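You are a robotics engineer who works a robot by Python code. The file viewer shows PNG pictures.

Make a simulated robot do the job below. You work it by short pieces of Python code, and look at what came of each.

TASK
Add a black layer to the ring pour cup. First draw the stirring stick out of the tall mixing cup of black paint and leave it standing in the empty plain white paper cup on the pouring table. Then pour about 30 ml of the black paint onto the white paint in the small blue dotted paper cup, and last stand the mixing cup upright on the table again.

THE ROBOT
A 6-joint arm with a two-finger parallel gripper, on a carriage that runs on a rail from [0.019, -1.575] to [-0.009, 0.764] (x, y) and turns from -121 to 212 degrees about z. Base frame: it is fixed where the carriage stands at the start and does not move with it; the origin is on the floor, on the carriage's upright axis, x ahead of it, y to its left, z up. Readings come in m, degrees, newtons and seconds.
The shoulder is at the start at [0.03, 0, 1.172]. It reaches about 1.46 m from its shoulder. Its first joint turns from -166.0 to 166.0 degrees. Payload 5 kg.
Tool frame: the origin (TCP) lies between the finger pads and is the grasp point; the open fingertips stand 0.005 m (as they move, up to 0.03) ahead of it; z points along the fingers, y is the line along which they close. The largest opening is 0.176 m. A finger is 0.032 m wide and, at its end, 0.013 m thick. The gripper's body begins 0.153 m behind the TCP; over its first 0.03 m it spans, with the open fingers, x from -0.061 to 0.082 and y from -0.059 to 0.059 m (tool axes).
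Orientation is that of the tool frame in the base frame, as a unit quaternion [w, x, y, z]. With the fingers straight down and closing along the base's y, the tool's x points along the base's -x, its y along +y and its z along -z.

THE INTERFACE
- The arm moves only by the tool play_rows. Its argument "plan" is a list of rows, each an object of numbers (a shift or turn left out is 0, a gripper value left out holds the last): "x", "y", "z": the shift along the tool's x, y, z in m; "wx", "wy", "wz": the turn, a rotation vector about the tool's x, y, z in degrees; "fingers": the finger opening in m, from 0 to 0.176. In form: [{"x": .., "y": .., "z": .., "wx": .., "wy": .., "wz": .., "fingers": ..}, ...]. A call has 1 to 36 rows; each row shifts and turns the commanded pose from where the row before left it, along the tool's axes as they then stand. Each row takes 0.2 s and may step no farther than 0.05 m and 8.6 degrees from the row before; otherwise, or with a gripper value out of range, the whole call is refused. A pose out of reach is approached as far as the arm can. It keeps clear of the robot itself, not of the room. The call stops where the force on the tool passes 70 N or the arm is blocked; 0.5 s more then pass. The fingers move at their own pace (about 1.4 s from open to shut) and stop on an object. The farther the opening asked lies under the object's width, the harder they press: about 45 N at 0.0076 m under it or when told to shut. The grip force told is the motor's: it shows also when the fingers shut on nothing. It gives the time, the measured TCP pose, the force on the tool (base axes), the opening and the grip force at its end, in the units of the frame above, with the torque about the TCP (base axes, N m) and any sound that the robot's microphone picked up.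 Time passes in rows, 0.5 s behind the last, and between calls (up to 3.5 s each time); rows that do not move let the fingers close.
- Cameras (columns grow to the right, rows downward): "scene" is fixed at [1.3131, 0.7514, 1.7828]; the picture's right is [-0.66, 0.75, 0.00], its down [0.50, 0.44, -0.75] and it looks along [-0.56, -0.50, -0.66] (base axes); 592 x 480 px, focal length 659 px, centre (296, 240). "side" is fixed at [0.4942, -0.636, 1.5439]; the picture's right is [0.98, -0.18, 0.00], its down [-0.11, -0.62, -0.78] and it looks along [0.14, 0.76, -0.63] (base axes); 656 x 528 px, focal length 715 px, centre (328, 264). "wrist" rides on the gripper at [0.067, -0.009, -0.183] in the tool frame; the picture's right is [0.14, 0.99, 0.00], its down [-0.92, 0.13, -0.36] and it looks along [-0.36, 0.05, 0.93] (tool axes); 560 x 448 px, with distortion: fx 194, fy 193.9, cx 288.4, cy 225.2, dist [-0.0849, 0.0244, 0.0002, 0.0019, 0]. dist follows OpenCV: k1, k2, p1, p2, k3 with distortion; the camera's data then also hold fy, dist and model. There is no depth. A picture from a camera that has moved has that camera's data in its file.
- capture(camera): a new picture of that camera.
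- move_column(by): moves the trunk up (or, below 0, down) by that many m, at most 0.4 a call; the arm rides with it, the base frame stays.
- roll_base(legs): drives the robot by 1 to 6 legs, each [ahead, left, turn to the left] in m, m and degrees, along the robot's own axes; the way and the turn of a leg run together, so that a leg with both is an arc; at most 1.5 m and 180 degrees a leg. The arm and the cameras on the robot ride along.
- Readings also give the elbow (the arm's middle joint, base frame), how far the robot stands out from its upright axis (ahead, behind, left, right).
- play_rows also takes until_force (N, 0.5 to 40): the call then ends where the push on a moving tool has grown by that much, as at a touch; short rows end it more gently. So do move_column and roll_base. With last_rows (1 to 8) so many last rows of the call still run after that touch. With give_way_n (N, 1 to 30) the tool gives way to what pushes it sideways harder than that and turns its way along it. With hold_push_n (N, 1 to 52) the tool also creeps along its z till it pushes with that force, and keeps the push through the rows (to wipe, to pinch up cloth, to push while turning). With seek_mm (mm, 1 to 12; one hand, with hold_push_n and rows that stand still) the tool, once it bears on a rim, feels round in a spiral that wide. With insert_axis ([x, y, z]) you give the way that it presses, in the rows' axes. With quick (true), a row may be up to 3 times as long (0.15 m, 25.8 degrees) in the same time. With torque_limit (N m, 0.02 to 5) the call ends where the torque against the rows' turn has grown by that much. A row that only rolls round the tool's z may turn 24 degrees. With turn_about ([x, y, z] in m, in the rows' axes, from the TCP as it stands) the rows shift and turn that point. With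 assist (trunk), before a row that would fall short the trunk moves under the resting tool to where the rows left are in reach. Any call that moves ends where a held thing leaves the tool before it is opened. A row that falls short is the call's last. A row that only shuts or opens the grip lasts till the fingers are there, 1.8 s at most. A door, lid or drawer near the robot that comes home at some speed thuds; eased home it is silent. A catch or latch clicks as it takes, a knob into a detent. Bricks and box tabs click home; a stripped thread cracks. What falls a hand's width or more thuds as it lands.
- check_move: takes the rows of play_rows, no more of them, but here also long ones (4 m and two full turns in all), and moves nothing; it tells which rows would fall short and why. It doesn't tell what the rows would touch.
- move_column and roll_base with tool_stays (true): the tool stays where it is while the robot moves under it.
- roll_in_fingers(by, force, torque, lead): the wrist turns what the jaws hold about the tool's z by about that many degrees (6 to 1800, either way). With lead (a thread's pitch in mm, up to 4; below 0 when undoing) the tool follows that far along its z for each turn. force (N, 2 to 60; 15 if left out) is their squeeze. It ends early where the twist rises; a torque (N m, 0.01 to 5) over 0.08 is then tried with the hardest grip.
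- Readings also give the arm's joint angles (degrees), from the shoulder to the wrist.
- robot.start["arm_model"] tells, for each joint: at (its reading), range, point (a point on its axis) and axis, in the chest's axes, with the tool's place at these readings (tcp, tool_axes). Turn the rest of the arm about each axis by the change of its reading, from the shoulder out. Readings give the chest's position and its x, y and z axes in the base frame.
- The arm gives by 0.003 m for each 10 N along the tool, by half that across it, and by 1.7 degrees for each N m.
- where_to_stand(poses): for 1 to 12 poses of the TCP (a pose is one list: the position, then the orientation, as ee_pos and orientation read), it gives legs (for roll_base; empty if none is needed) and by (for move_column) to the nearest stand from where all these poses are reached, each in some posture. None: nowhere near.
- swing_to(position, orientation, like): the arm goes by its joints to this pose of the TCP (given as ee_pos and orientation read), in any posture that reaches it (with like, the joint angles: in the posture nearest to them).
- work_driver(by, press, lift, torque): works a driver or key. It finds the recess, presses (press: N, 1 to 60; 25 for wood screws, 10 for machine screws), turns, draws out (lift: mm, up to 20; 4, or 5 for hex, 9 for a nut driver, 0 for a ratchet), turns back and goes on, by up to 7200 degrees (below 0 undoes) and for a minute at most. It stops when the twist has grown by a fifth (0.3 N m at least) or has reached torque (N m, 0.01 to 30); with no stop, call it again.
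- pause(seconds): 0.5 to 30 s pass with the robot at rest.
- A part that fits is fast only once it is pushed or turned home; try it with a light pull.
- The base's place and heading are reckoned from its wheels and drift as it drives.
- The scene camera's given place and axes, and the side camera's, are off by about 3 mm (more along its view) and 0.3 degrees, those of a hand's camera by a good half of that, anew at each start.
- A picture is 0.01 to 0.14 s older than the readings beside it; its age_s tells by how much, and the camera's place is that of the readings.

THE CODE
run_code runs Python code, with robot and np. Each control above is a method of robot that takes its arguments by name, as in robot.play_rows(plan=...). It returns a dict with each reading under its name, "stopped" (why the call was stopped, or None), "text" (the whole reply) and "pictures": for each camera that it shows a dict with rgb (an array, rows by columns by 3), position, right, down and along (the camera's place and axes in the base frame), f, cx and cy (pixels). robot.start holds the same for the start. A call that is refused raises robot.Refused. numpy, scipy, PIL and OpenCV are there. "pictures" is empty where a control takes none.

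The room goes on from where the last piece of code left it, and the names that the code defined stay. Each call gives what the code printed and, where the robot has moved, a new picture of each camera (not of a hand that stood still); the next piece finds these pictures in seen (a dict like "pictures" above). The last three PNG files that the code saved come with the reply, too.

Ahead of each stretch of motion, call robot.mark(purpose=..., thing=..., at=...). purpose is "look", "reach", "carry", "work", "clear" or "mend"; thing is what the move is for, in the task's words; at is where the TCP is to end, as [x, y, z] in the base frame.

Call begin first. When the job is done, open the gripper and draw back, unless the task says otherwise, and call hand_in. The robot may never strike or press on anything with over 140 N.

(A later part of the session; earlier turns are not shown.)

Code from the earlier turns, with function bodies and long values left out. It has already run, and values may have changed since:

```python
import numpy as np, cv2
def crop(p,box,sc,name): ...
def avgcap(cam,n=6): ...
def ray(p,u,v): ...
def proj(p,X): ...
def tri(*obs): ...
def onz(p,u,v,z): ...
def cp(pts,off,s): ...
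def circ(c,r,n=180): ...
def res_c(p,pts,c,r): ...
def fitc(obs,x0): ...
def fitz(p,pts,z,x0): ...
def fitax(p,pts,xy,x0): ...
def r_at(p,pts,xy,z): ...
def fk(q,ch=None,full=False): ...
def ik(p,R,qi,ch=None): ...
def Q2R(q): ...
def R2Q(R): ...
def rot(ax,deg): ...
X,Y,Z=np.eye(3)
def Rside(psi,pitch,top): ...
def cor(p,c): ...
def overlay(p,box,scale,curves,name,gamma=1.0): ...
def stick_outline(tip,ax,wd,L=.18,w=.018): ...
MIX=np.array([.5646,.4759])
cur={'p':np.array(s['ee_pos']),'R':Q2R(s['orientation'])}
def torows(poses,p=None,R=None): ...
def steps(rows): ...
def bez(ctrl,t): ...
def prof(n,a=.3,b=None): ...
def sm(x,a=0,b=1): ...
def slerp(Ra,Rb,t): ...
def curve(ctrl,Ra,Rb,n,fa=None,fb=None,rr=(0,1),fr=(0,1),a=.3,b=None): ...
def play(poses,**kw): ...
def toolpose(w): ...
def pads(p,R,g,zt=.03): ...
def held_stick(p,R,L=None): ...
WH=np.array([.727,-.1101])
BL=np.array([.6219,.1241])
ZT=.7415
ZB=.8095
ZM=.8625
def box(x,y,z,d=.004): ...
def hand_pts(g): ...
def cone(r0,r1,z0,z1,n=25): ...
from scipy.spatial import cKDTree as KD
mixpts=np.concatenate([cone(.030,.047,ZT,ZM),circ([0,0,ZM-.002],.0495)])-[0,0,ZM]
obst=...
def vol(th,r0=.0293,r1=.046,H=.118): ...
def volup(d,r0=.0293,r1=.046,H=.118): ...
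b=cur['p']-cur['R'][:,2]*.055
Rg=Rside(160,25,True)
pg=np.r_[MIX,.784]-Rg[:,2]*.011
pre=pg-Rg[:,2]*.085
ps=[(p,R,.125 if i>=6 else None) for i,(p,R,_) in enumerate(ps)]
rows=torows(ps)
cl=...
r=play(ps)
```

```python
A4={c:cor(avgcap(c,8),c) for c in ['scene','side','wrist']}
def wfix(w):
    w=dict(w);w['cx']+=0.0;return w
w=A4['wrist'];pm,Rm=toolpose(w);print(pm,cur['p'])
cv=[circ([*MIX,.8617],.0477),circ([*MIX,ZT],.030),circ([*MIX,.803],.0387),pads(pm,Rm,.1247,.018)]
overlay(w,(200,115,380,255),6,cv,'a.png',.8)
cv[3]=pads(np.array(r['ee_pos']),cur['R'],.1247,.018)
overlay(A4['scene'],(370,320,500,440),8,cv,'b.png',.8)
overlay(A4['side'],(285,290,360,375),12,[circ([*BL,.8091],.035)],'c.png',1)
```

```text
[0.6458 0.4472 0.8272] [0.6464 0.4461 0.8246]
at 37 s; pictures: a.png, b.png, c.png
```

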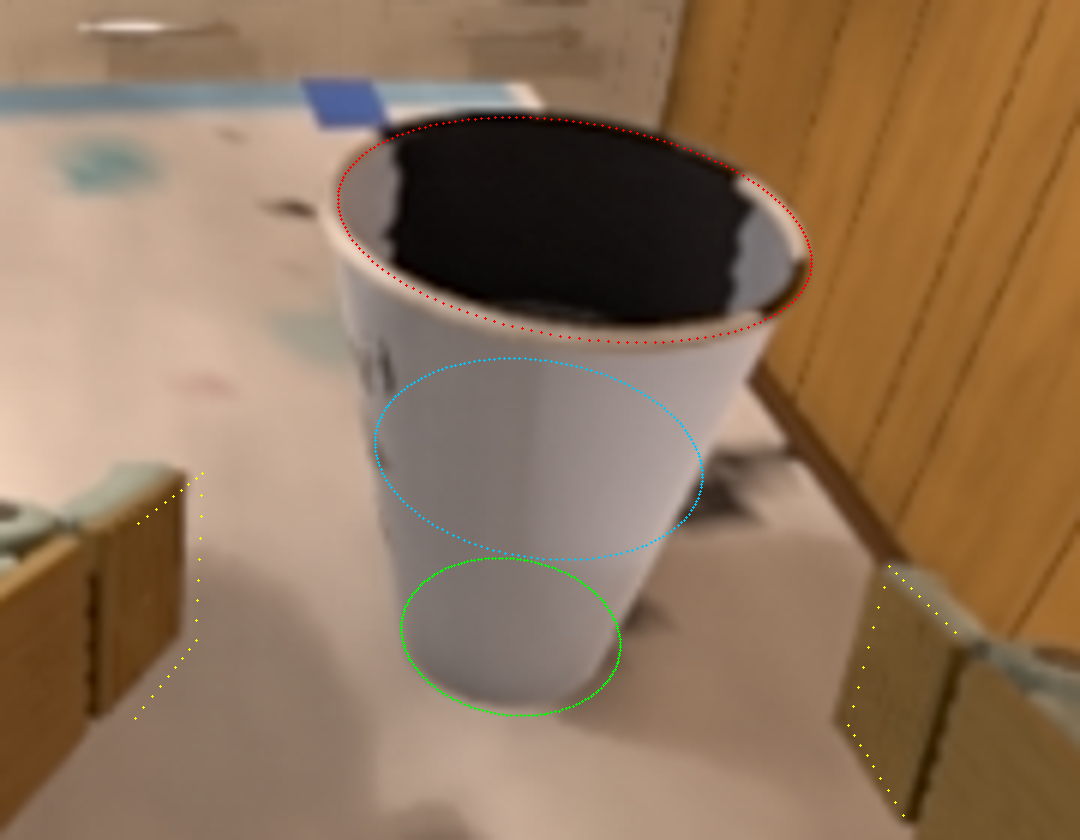

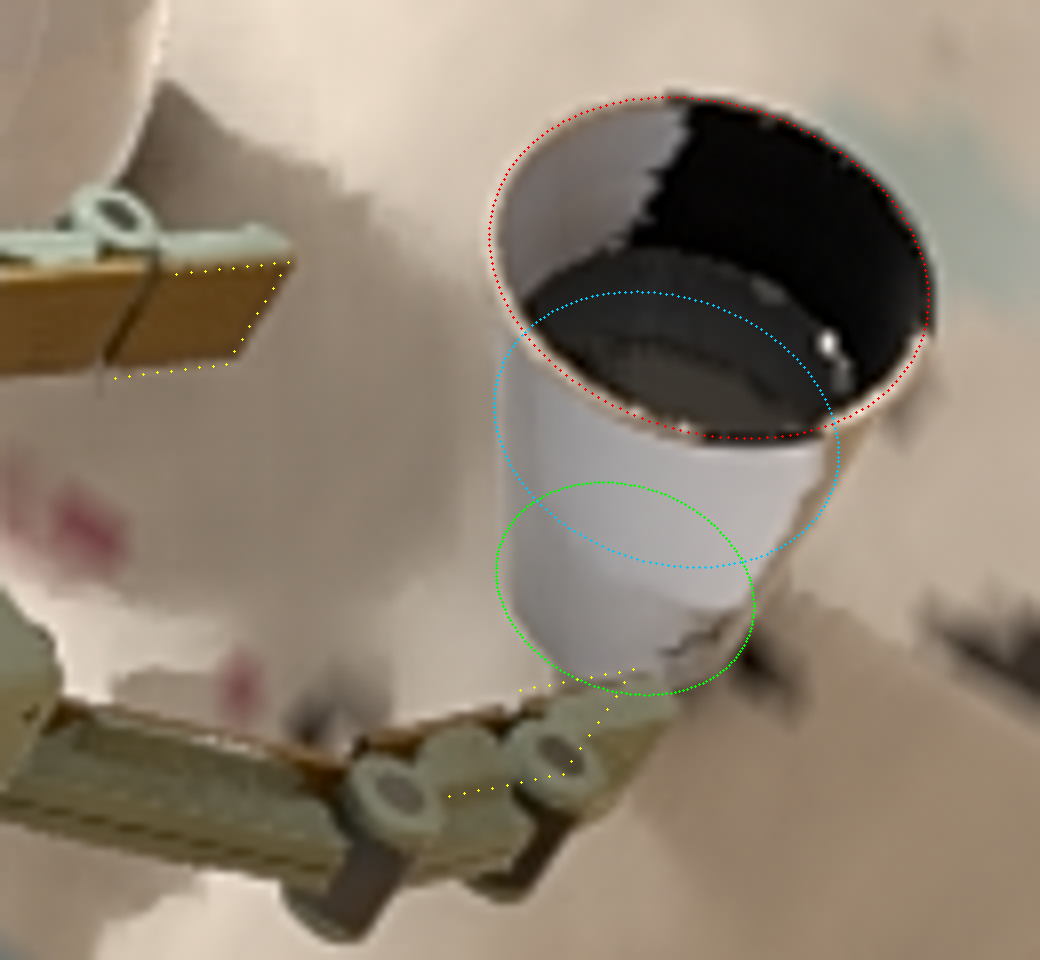

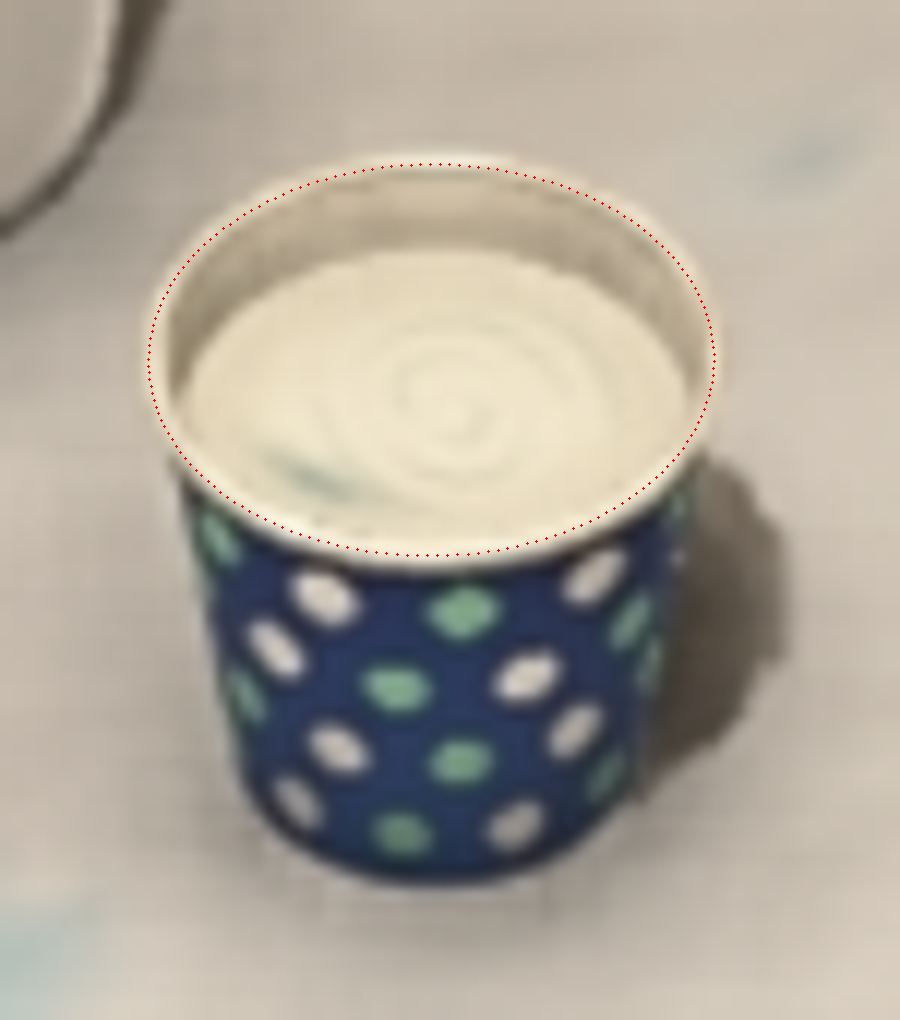

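```python
pg=np.r_[MIX,.784]-Rg[:,2]*.010+rot(Z,70)@X*.001
ps=curve([cur['p'],pg],cur['R'],Rg,8,a=.3,b=.45)
ps=[(p,R,.10 if i>=3 else None) for i,(p,R,_) in enumerate(ps)]+[(pg,Rg,.086),(pg,Rg,.074),(pg,Rg)]
robot.mark(purpose='reach',thing='mixing cup of black paint',at=list(pg))
r=play(ps);rgrasp=r
A5={c:cor(avgcap(c,4),c) for c in ['scene','side','wrist']}
cv=[circ([*MIX,.8617],.0477),circ([*MIX,ZT],.029)]
overlay(A5['wrist'],(200,80,390,280),5,cv,'a.png',.8)
overlay(A5['scene'],(390,320,510,430),8,cv,'b.png',.8)
```

```text
time_s: 40.5
ee_pos: [0.5753, 0.4728, 0.7903]
orientation: [-0.529, 0.148, 0.831, 0.092]
ft_force: [0.7, -0.4, -0.2]
mean force: [0.1, -0.4, -0.01]
ft_torque: [-0.01, 0.01, -0.03]
grip_width: 0.0739
grasp_force: 1.7
joint angles: [-24.1, 73.2, 0.0, 77.1, 39.1, 87.4, 20.4]
elbow: [0.6061, 0.2596, 1.3175]
joints allow a turn about the tool's z of: [150.0, -190.0]
trunk travel left (down, up): [-0.139, 0.211]
robot x, y, heading: [-0.0056, -0.0003, -0.1]
stands out: [0.922, 0.247, 0.996, 1.807]
chest position: [0.0, -0.0014, 1.1711]
chest axes: [[1.0, 0.0, 0.0], [0.0, 1.0, 0.0], [0.0, 0.0, 1.0]]
err [ 0.0018 -0.0009  0.0021] [-0.22 -0.   -0.06]
at 41 s; pictures: scene, wrist, side, a.png, b.png
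```

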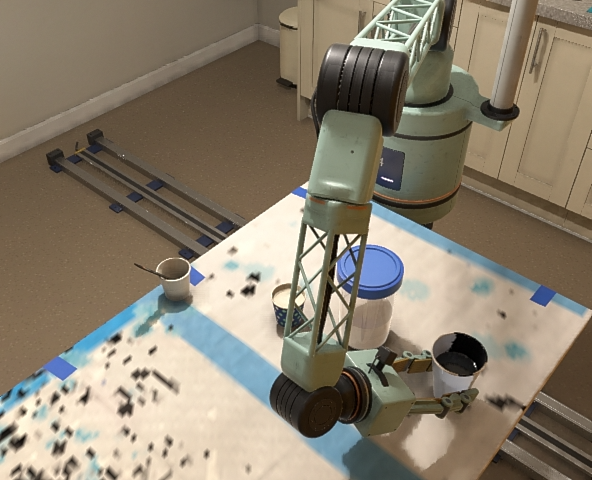

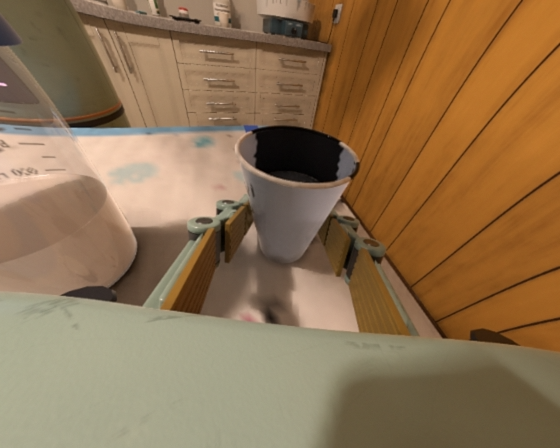

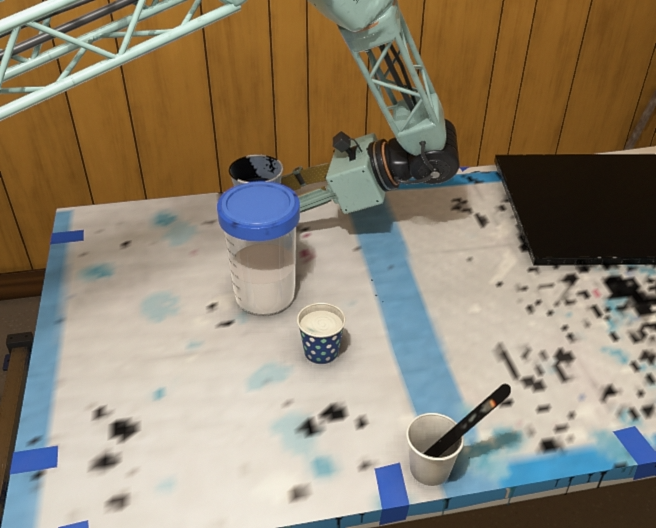

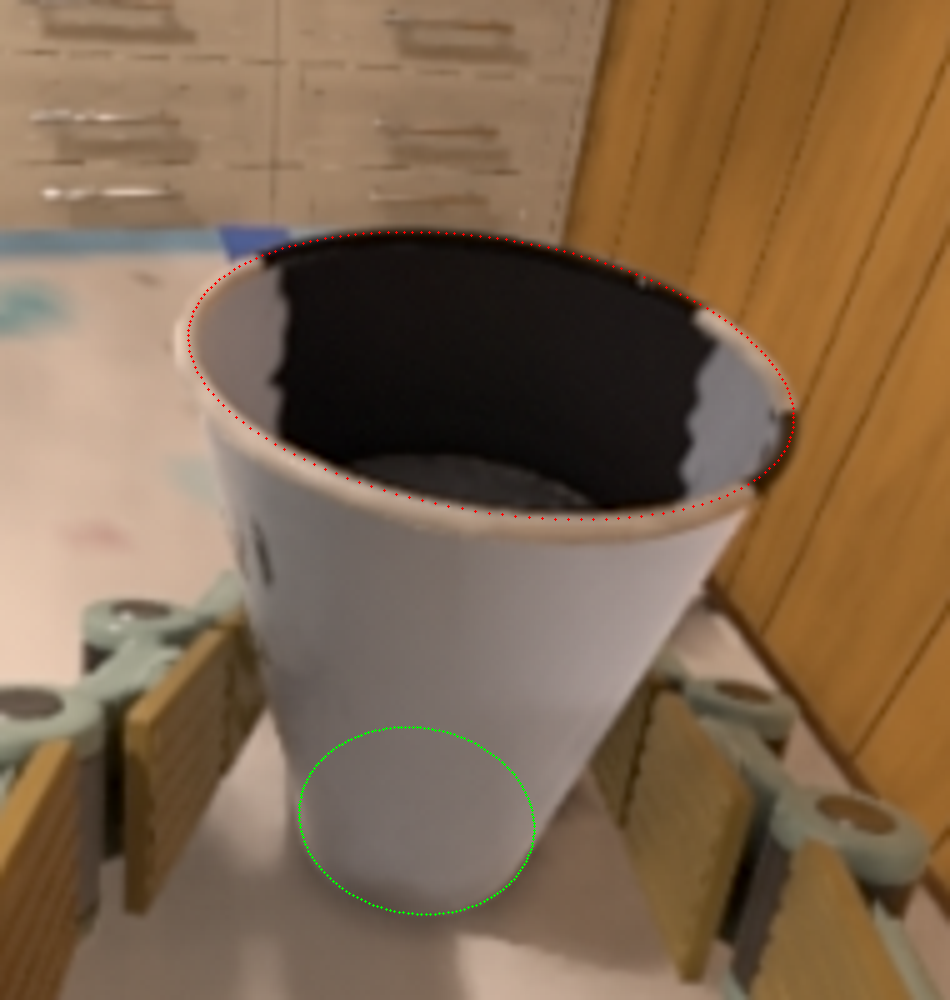

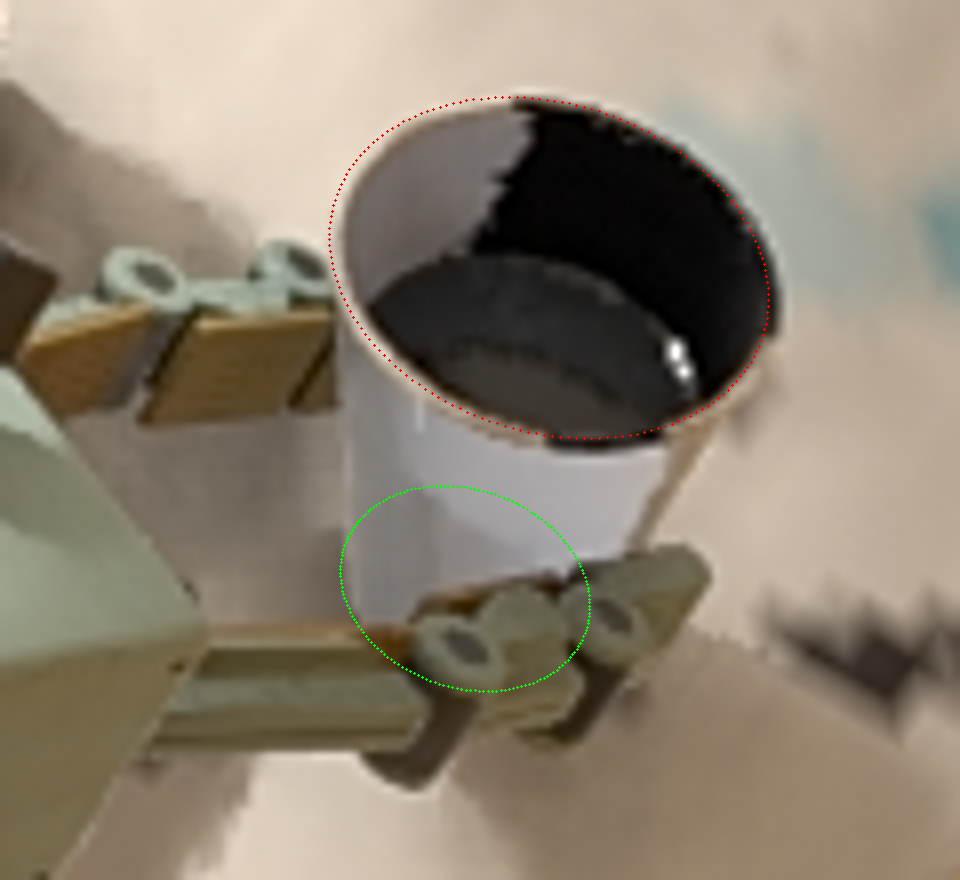

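```python
r=play([(pg,Rg,.0708),(pg,Rg),(pg,Rg)]);rgrasp=r
A5={c:cor(avgcap(c,4),c) for c in ['scene','side','wrist']}
overlay(A5['wrist'],(200,80,390,280),5,cv,'a.png',.8)
overlay(A5['scene'],(390,320,510,430),8,cv,'b.png',.8)
```

```text
time_s: 45.7
ee_pos: [0.5753, 0.4729, 0.7905]
orientation: [-0.529, 0.148, 0.831, 0.091]
ft_force: [0.2, -0.5, 1.9]
mean force: [0.08, -0.07, 0.4]
ft_torque: [-0.07, 0.03, 0.0]
grip_width: 0.0724
grasp_force: 8.5
joint angles: [-24.1, 73.1, 0.0, 77.1, 39.1, 87.4, 20.5]
elbow: [0.6061, 0.2596, 1.3175]
joints allow a turn about the tool's z of: [150.0, -190.0]
trunk travel left (down, up): [-0.139, 0.211]
robot x, y, heading: [-0.0056, -0.0003, -0.1]
stands out: [0.922, 0.247, 0.996, 1.807]
chest position: [0.0, -0.0014, 1.1711]
chest axes: [[1.0, 0.0, 0.0], [0.0, 1.0, 0.0], [0.0, 0.0, 1.0]]
err [ 0.0018 -0.0008  0.0023] [-0.32  0.02 -0.  ]
at 46 s; pictures: scene, wrist, side, a.png, b.png
```

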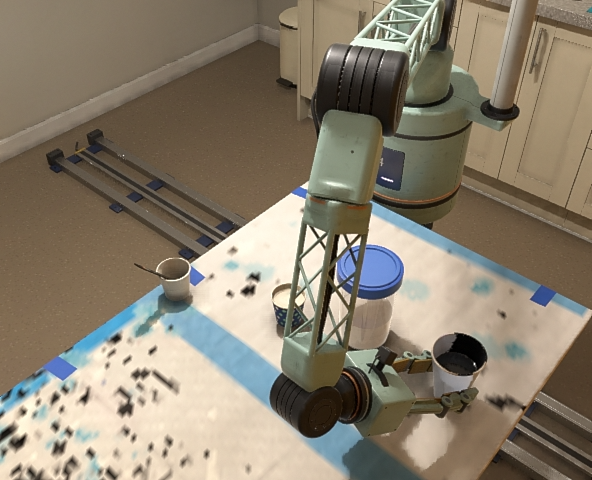

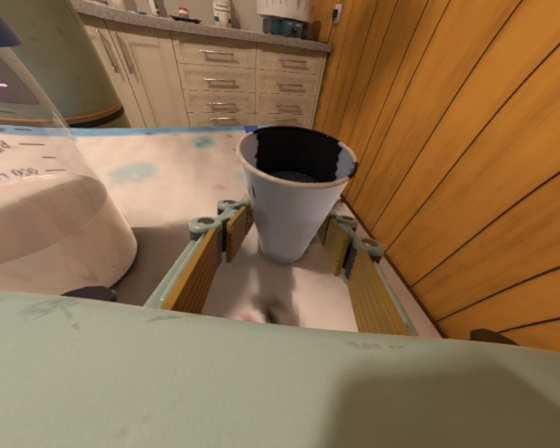

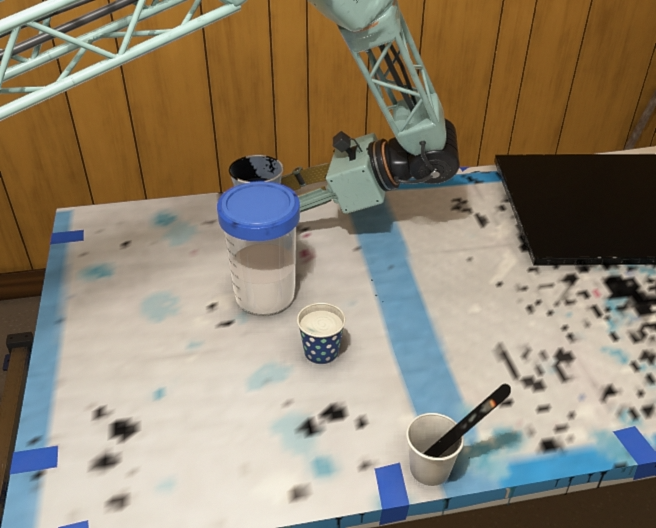

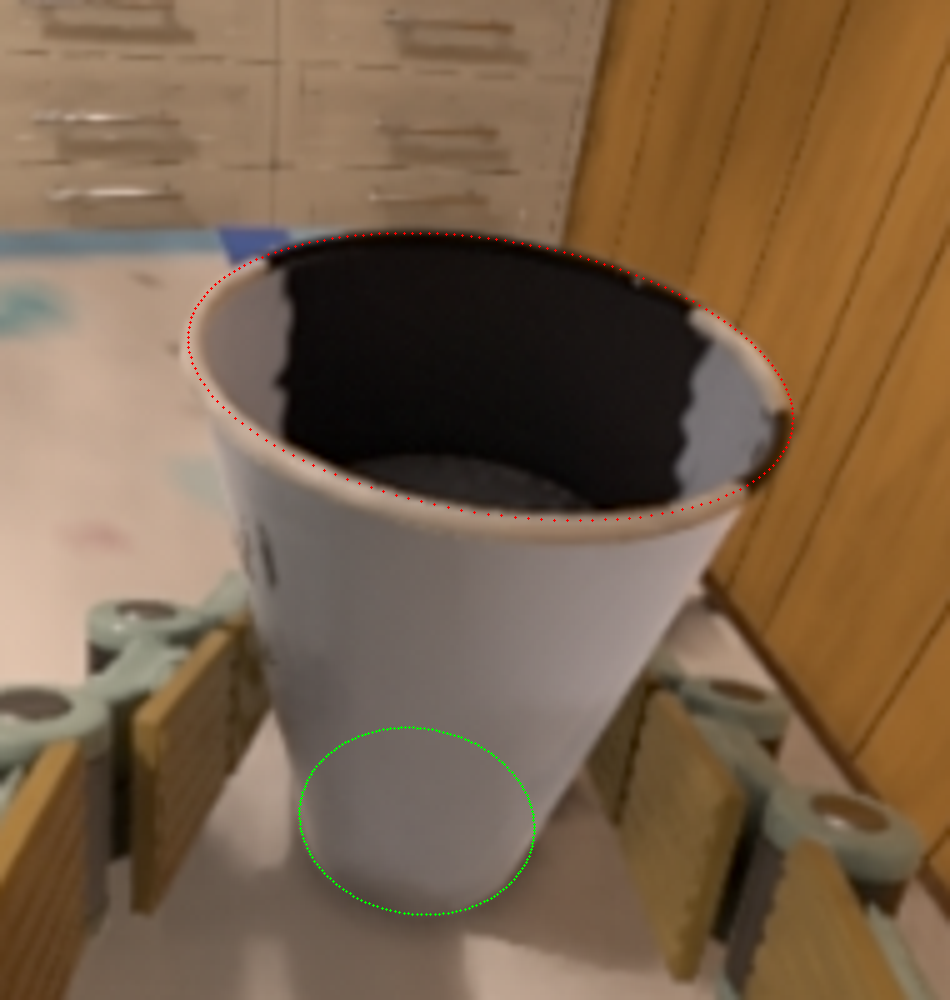

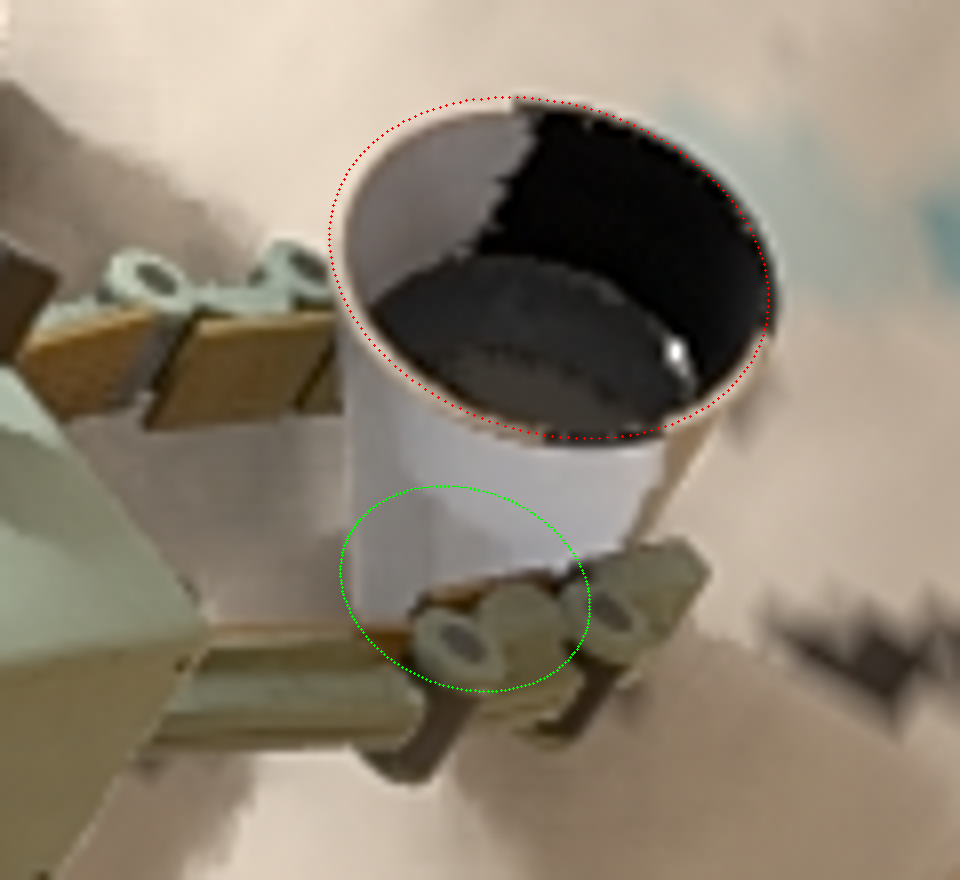

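```python
Rc0=rot(Z,160);oc0=np.array([.5648,.4772,.8617])
Rct=Rc0.T@Rg;pct=Rc0.T@(pg-oc0)     # tool in cup frame
def tool_of(oc,Rc): return oc+Rc@pct,Rc@Rct
def cup_of(p,R): Rc=R@Rct.T;return p-Rc@pct,Rc
BE=20;PSI=155;dl=rot(Z,BE)@-Y;pd=rot(Z,PSI)@dl
def Rcup(th,psi=PSI): return rot(Z,psi)@rot(np.cross(Z,dl),th)
def pourpose(th,back=.013,h=.030,lat=0):
    Rc=Rcup(th);lip=np.r_[BL,ZB+h]-pd*back+np.cross(Z,pd)*lat;return tool_of(lip-Rc@(dl*.047),Rc)
hp0=hand_pts(.0724)
def clear(ps):
    o=[]
    for P_ in ps:
        p,R=P_[:2];oc,Rc=cup_of(p,R);H_=hp0@R.T+p;M_=mixpts@Rc.T+oc
        o.append([t.query(H_)[0].min() for t in obst.values()]+[H_[:,2].min()-ZT]+[t.query(M_)[0].min() for t in obst.values()]+[M_[:,2].min()-ZT])
    return (np.array(o)*1000).round()
robot.mark(purpose='carry',thing='mixing cup of black paint',at=list(pourpose(36,.013,.04)[0]))
up=pg+[.004,0,.04]
r=play(curve([pg,pg+[0,0,.025],up],Rg,Rg,6))
A6={c:cor(avgcap(c,3),c) for c in ['scene','wrist']}
oc,Rc=cup_of(cur['p'],cur['R'])
def cupcurves():
    oc,Rc=cup_of(cur['p'],cur['R']);return [circ([0,0,0],.0477)@Rc.T+oc,circ([0,0,-.1202],.029)@Rc.T+oc]
overlay(A6['wrist'],(200,80,390,280),5,cupcurves(),'a.png',.8)
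overlay(A6['scene'],(390,310,510,420),8,cupcurves(),'b.png',.8)
```

```text
time_s: 47.9
ee_pos: [0.5798, 0.4743, 0.8293]
orientation: [-0.527, 0.148, 0.832, 0.091]
ft_force: [0.2, 0.0, -2.6]
ft_torque: [0.0, -0.06, 0.02]
grip_width: 0.0724
grasp_force: 7.9
joint angles: [-24.0, 70.2, 0.0, 78.3, 39.0, 88.6, 21.5]
elbow: [0.5998, 0.2553, 1.351]
joints allow a turn about the tool's z of: [150.0, -190.0]
trunk travel left (down, up): [-0.139, 0.211]
robot x, y, heading: [-0.0056, -0.0003, -0.1]
stands out: [0.925, 0.247, 0.996, 1.807]
chest position: [0.0001, -0.0013, 1.1712]
chest axes: [[1.0, 0.0, -0.0001], [0.0, 1.0, -0.0001], [0.0001, 0.0001, 1.0]]
err [0.0023 0.0006 0.0011] [-0.36 -0.23 -0.01]
at 48 s; pictures: scene, wrist, side, a.png, b.png
```

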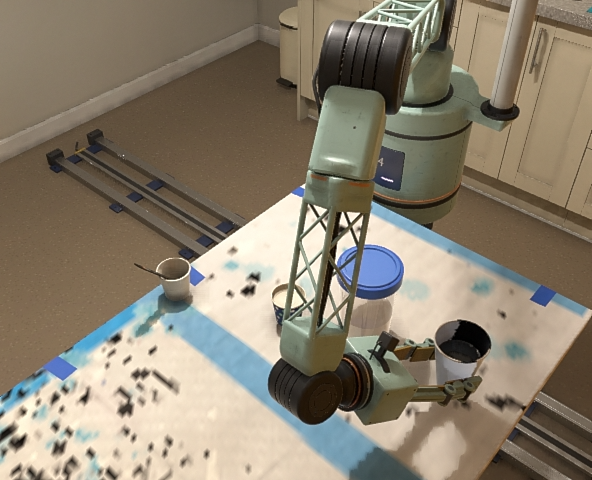

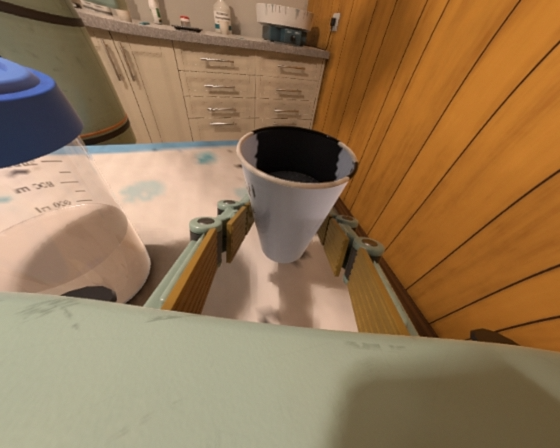

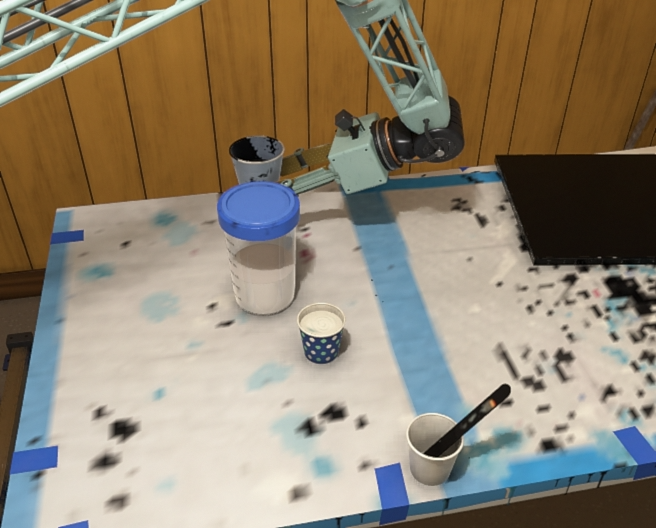

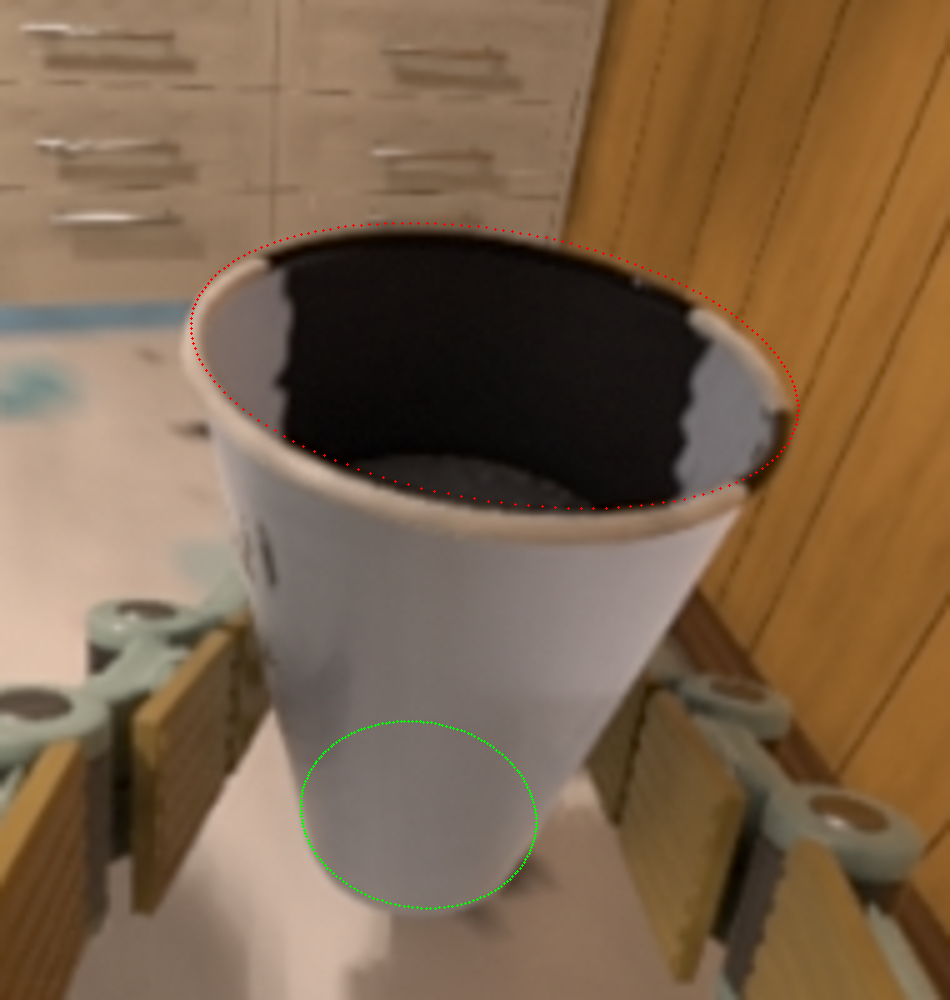

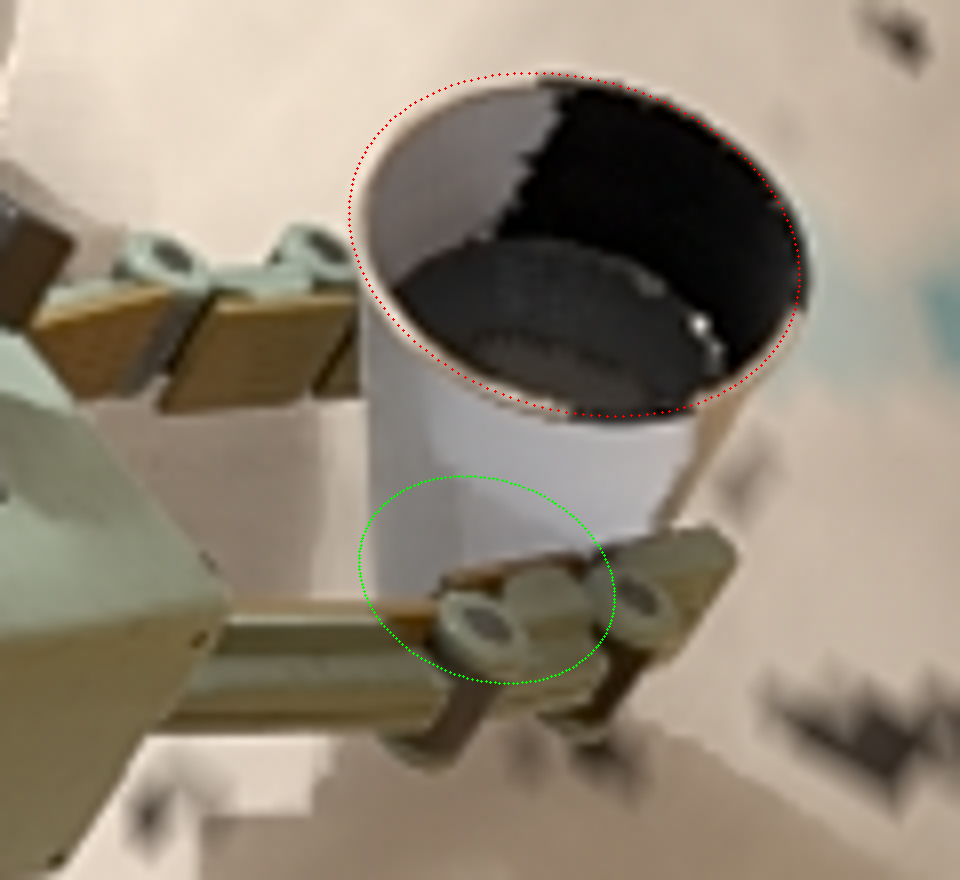

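```python
pe,Re=pourpose(34,.013,.044);print(pe)
N=34
base=curve([cur['p'],[.72,.45,.93],[.78,.22,.91],[.69,.03,.92],pe+[.01,-.015,.04],pe],Rg,Rg,N,a=.25,b=.45)
ps=[]
for i,((p,_,_),u) in enumerate(zip(base,prof(N,.25,.45))):
    ps.append((p,Rcup(34*sm((i+1)/N,.45,1),160+(PSI-160)*sm((i+1)/N,.6,1))@Rct))
rows=torows(ps);print(steps(rows));print(np.c_[np.array([p for p,_ in ps])*1000,clear(ps)].round());print(robot.check_move(plan=rows)['text'])
```

```text
[0.6222 0.0278 0.8208]
(np.float64(0.0232), np.float64(2.76), 34)
[[579. 473. 829. 214.  80. 395.  63. 283.  98. 530.  40.]
 [584. 472. 833. 215.  80. 396.  67. 282.  98. 528.  44.]
 [593. 470. 839. 217.  80. 397.  72. 280.  97. 525.  50.]
 [604. 466. 846. 220.  80. 397.  80. 276.  95. 520.  57.]
 [617. 460. 855. 222.  79. 396.  88. 270.  92. 513.  66.]
 [632. 450. 864. 219.  78. 392.  97. 261.  88. 503.  75.]
 [647. 437. 872. 212.  72. 385. 106. 250.  83. 489.  83.]
 [661. 421. 880. 203.  66. 375. 114. 236.  77. 472.  91.]
 [674. 403. 887. 194.  63. 362. 120. 221.  72. 454.  98.]
 [685. 383. 892. 180.  58. 347. 126. 205.  68. 434. 103.]
 [694. 362. 897. 165.  53. 331. 130. 187.  62. 413. 108.]
 [701. 340. 900. 151.  50. 314. 134. 170.  57. 391. 111.]
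 [707. 318. 903. 138.  51. 296. 136. 152.  53. 369. 114.]
 [711. 295. 905. 125.  54. 278. 138. 134.  51. 347. 116.]
 [714. 272. 906. 112.  60. 257. 139. 117.  51. 324. 117.]
 [715. 249. 906.  99.  69. 236. 140. 100.  53. 301. 117.]
 [715. 226. 906.  88.  78. 214. 139.  84.  56. 277. 117.]
 [713. 202. 906.  80.  86. 192. 137.  69.  61. 254. 116.]
 [710. 179. 904.  75.  88. 170. 135.  57.  67. 230. 113.]
 [706. 157. 902.  73.  92. 149. 131.  48.  74. 207. 110.]
 [701. 135. 900.  71.  97. 128. 126.  41.  80. 184. 107.]
 [694. 114. 896.  67. 103. 108. 121.  35.  85. 163. 102.]
 [687.  94. 892.  56. 112.  90. 114.  29.  90. 143.  97.]
 [678.  76. 886.  45. 121.  75. 107.  25.  96. 126.  90.]
 [669.  60. 880.  36. 130.  63.  99.  25. 102. 112.  83.]
 [660.  47. 873.  29. 138.  56.  90.  30. 107. 101.  75.]
 [651.  37. 865.  25. 144.  52.  80.  34. 110.  94.  66.]
 [642.  29. 856.  22. 148.  49.  69.  34. 112.  91.  57.]
 [635.  26. 846.  17. 150.  46.  59.  32. 113.  91.  47.]
 [629.  25. 838.  12. 151.  44.  49.  27. 113.  93.  38.]
 [626.  25. 831.  11. 150.  44.  41.  21. 113.  96.  31.]
 [623.  26. 825.   8. 149.  44.  35.  16. 111.  99.  26.]
 [622.  27. 822.   8. 148.  44.  31.  13. 110. 101.  22.]
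 [622.  28. 821.   9. 148.  44.  30.  12. 109. 101.  21.]]
every row is in reach
at 52 s; pictures: scene, wrist, side
```

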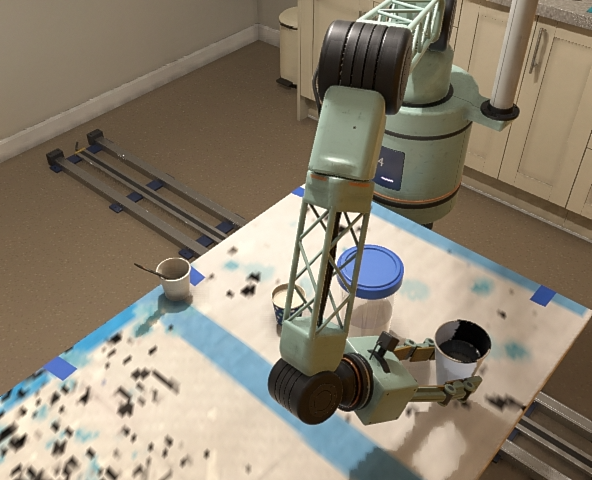

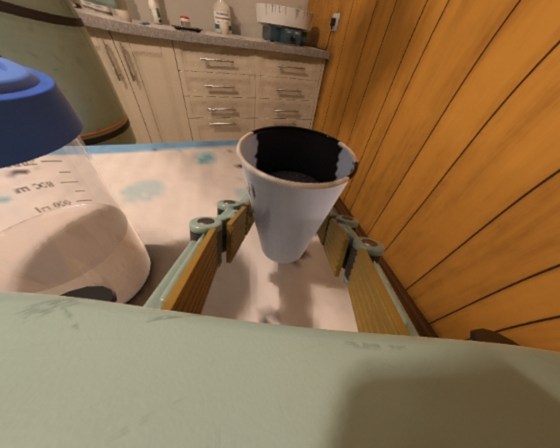

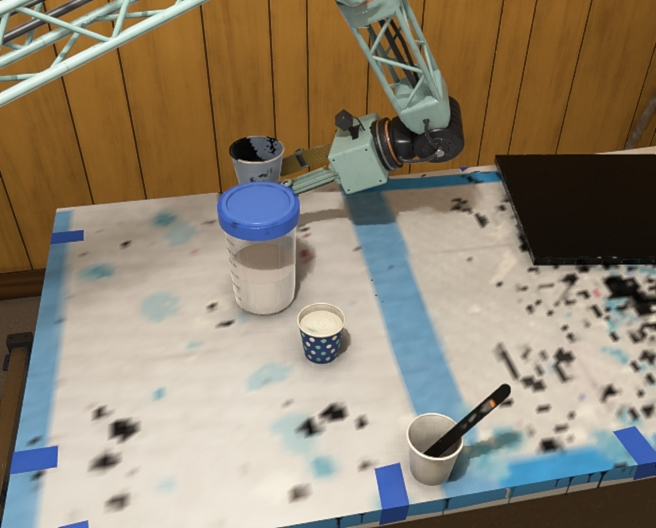

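```python
pe,Re=pourpose(35,.017,.050)
base=curve([cur['p'],[.72,.45,.93],[.78,.22,.91],[.69,.02,.925],pe+[.01,-.02,.04],pe],Rg,Rg,N,a=.25,b=.45)
ps=[(p,Rcup(35*sm((i+1)/N,.45,1),160+(PSI-160)*sm((i+1)/N,.6,1))@Rct) for i,(p,_,_) in enumerate(base)]
c=clear(ps).min(0);print(c);assert c.min()>=13
robot.mark(purpose='carry',thing='mixing cup of black paint',at=list(pe))
r=play(ps)
def look(n=4):
    A={c:cor(avgcap(c,n),c) for c in ['scene','side','wrist']}
    cv=cupcurves()+[circ([*BL,.8091],.035)]
    overlay(A['wrist'],(220,90,440,280),5,cv,'a.png',.7)
    overlay(A['scene'],(225,225,325,335),9,cv,'b.png',.7)
    overlay(A['side'],(270,260,400,420),6,cv,'c.png',.7)
    return A
B0=look(8)
```

```text
[10. 50. 47. 37. 20. 51. 86. 29.]
Traceback (most recent call last):
  File "code24", line 5, in <module>
    c=clear(ps).min(0);print(c);assert c.min()>=13
                                       ^^^^^^^^^^^
AssertionError
at 52 s; pictures: none, as the robot has not moved
```

```python
ps=[(p,Rcup(35*sm((i+1)/N,.45,.97),160+(PSI-160)*sm((i+1)/N,.6,1))@Rct) for i,(p,_,_) in enumerate(base)]
print(clear(ps)[-10:,0])
pe,Re=pourpose(35,.023,.047)
base=curve([cur['p'],[.72,.45,.93],[.78,.22,.91],[.69,.02,.925],pe+[.01,-.02,.04],pe],Rg,Rg,N,a=.25,b=.45)
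ps=[(p,Rcup(35*sm((i+1)/N,.45,.97),160+(PSI-160)*sm((i+1)/N,.6,1))@Rct) for i,(p,_,_) in enumerate(base)]
c=clear(ps);print(c[-10:,0],c.min(0));assert c.min()>=13
robot.mark(purpose='carry',thing='mixing cup of black paint',at=list(pe))
r=play(ps)
def look(n=4):
    A={c:cor(avgcap(c,n),c) for c in ['scene','side','wrist']}
    cv=cupcurves()+[circ([*BL,.8091],.035)]
    overlay(A['wrist'],(220,90,440,280),5,cv,'a.png',.7)
    overlay(A['scene'],(225,225,325,335),9,cv,'b.png',.7)
    overlay(A['side'],(270,260,400,420),6,cv,'c.png',.7)
    return A
B0=look(8)
```

```text
[42. 37. 34. 31. 26. 21. 18. 13. 11. 10.]
[41. 37. 36. 33. 28. 25. 21. 18. 16. 16.] [16. 50. 42. 34. 22. 51. 82. 26.]
time_s: 58.9
ee_pos: [0.6213, 0.0177, 0.8261]
orientation: [-0.465, 0.335, 0.807, -0.141]
ft_force: [0.0, 0.3, -3.7]
ft_torque: [-0.04, 0.02, 0.0]
grip_width: 0.0724
grasp_force: 8.2
joint angles: [0.7, 65.9, 0.0, 85.9, 4.3, 86.3, 41.6]
elbow: [0.6409, -0.0092, 1.3983]
joints allow a turn about the tool's z of: [130.0, -210.0]
trunk travel left (down, up): [-0.139, 0.211]
robot x, y, heading: [-0.0056, -0.0003, -0.1]
stands out: [0.963, 0.247, 0.996, 1.807]
chest position: [0.0002, -0.0014, 1.1711]
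chest axes: [[1.0, 0.0, -0.0002], [0.0, 1.0, 0.0], [0.0002, 0.0, 1.0]]
err [0.0001 0.0004 0.0008] [-0.16 -0.23  0.02]
at 60 s; pictures: scene, wrist, side, a.png, b.png, c.png
```

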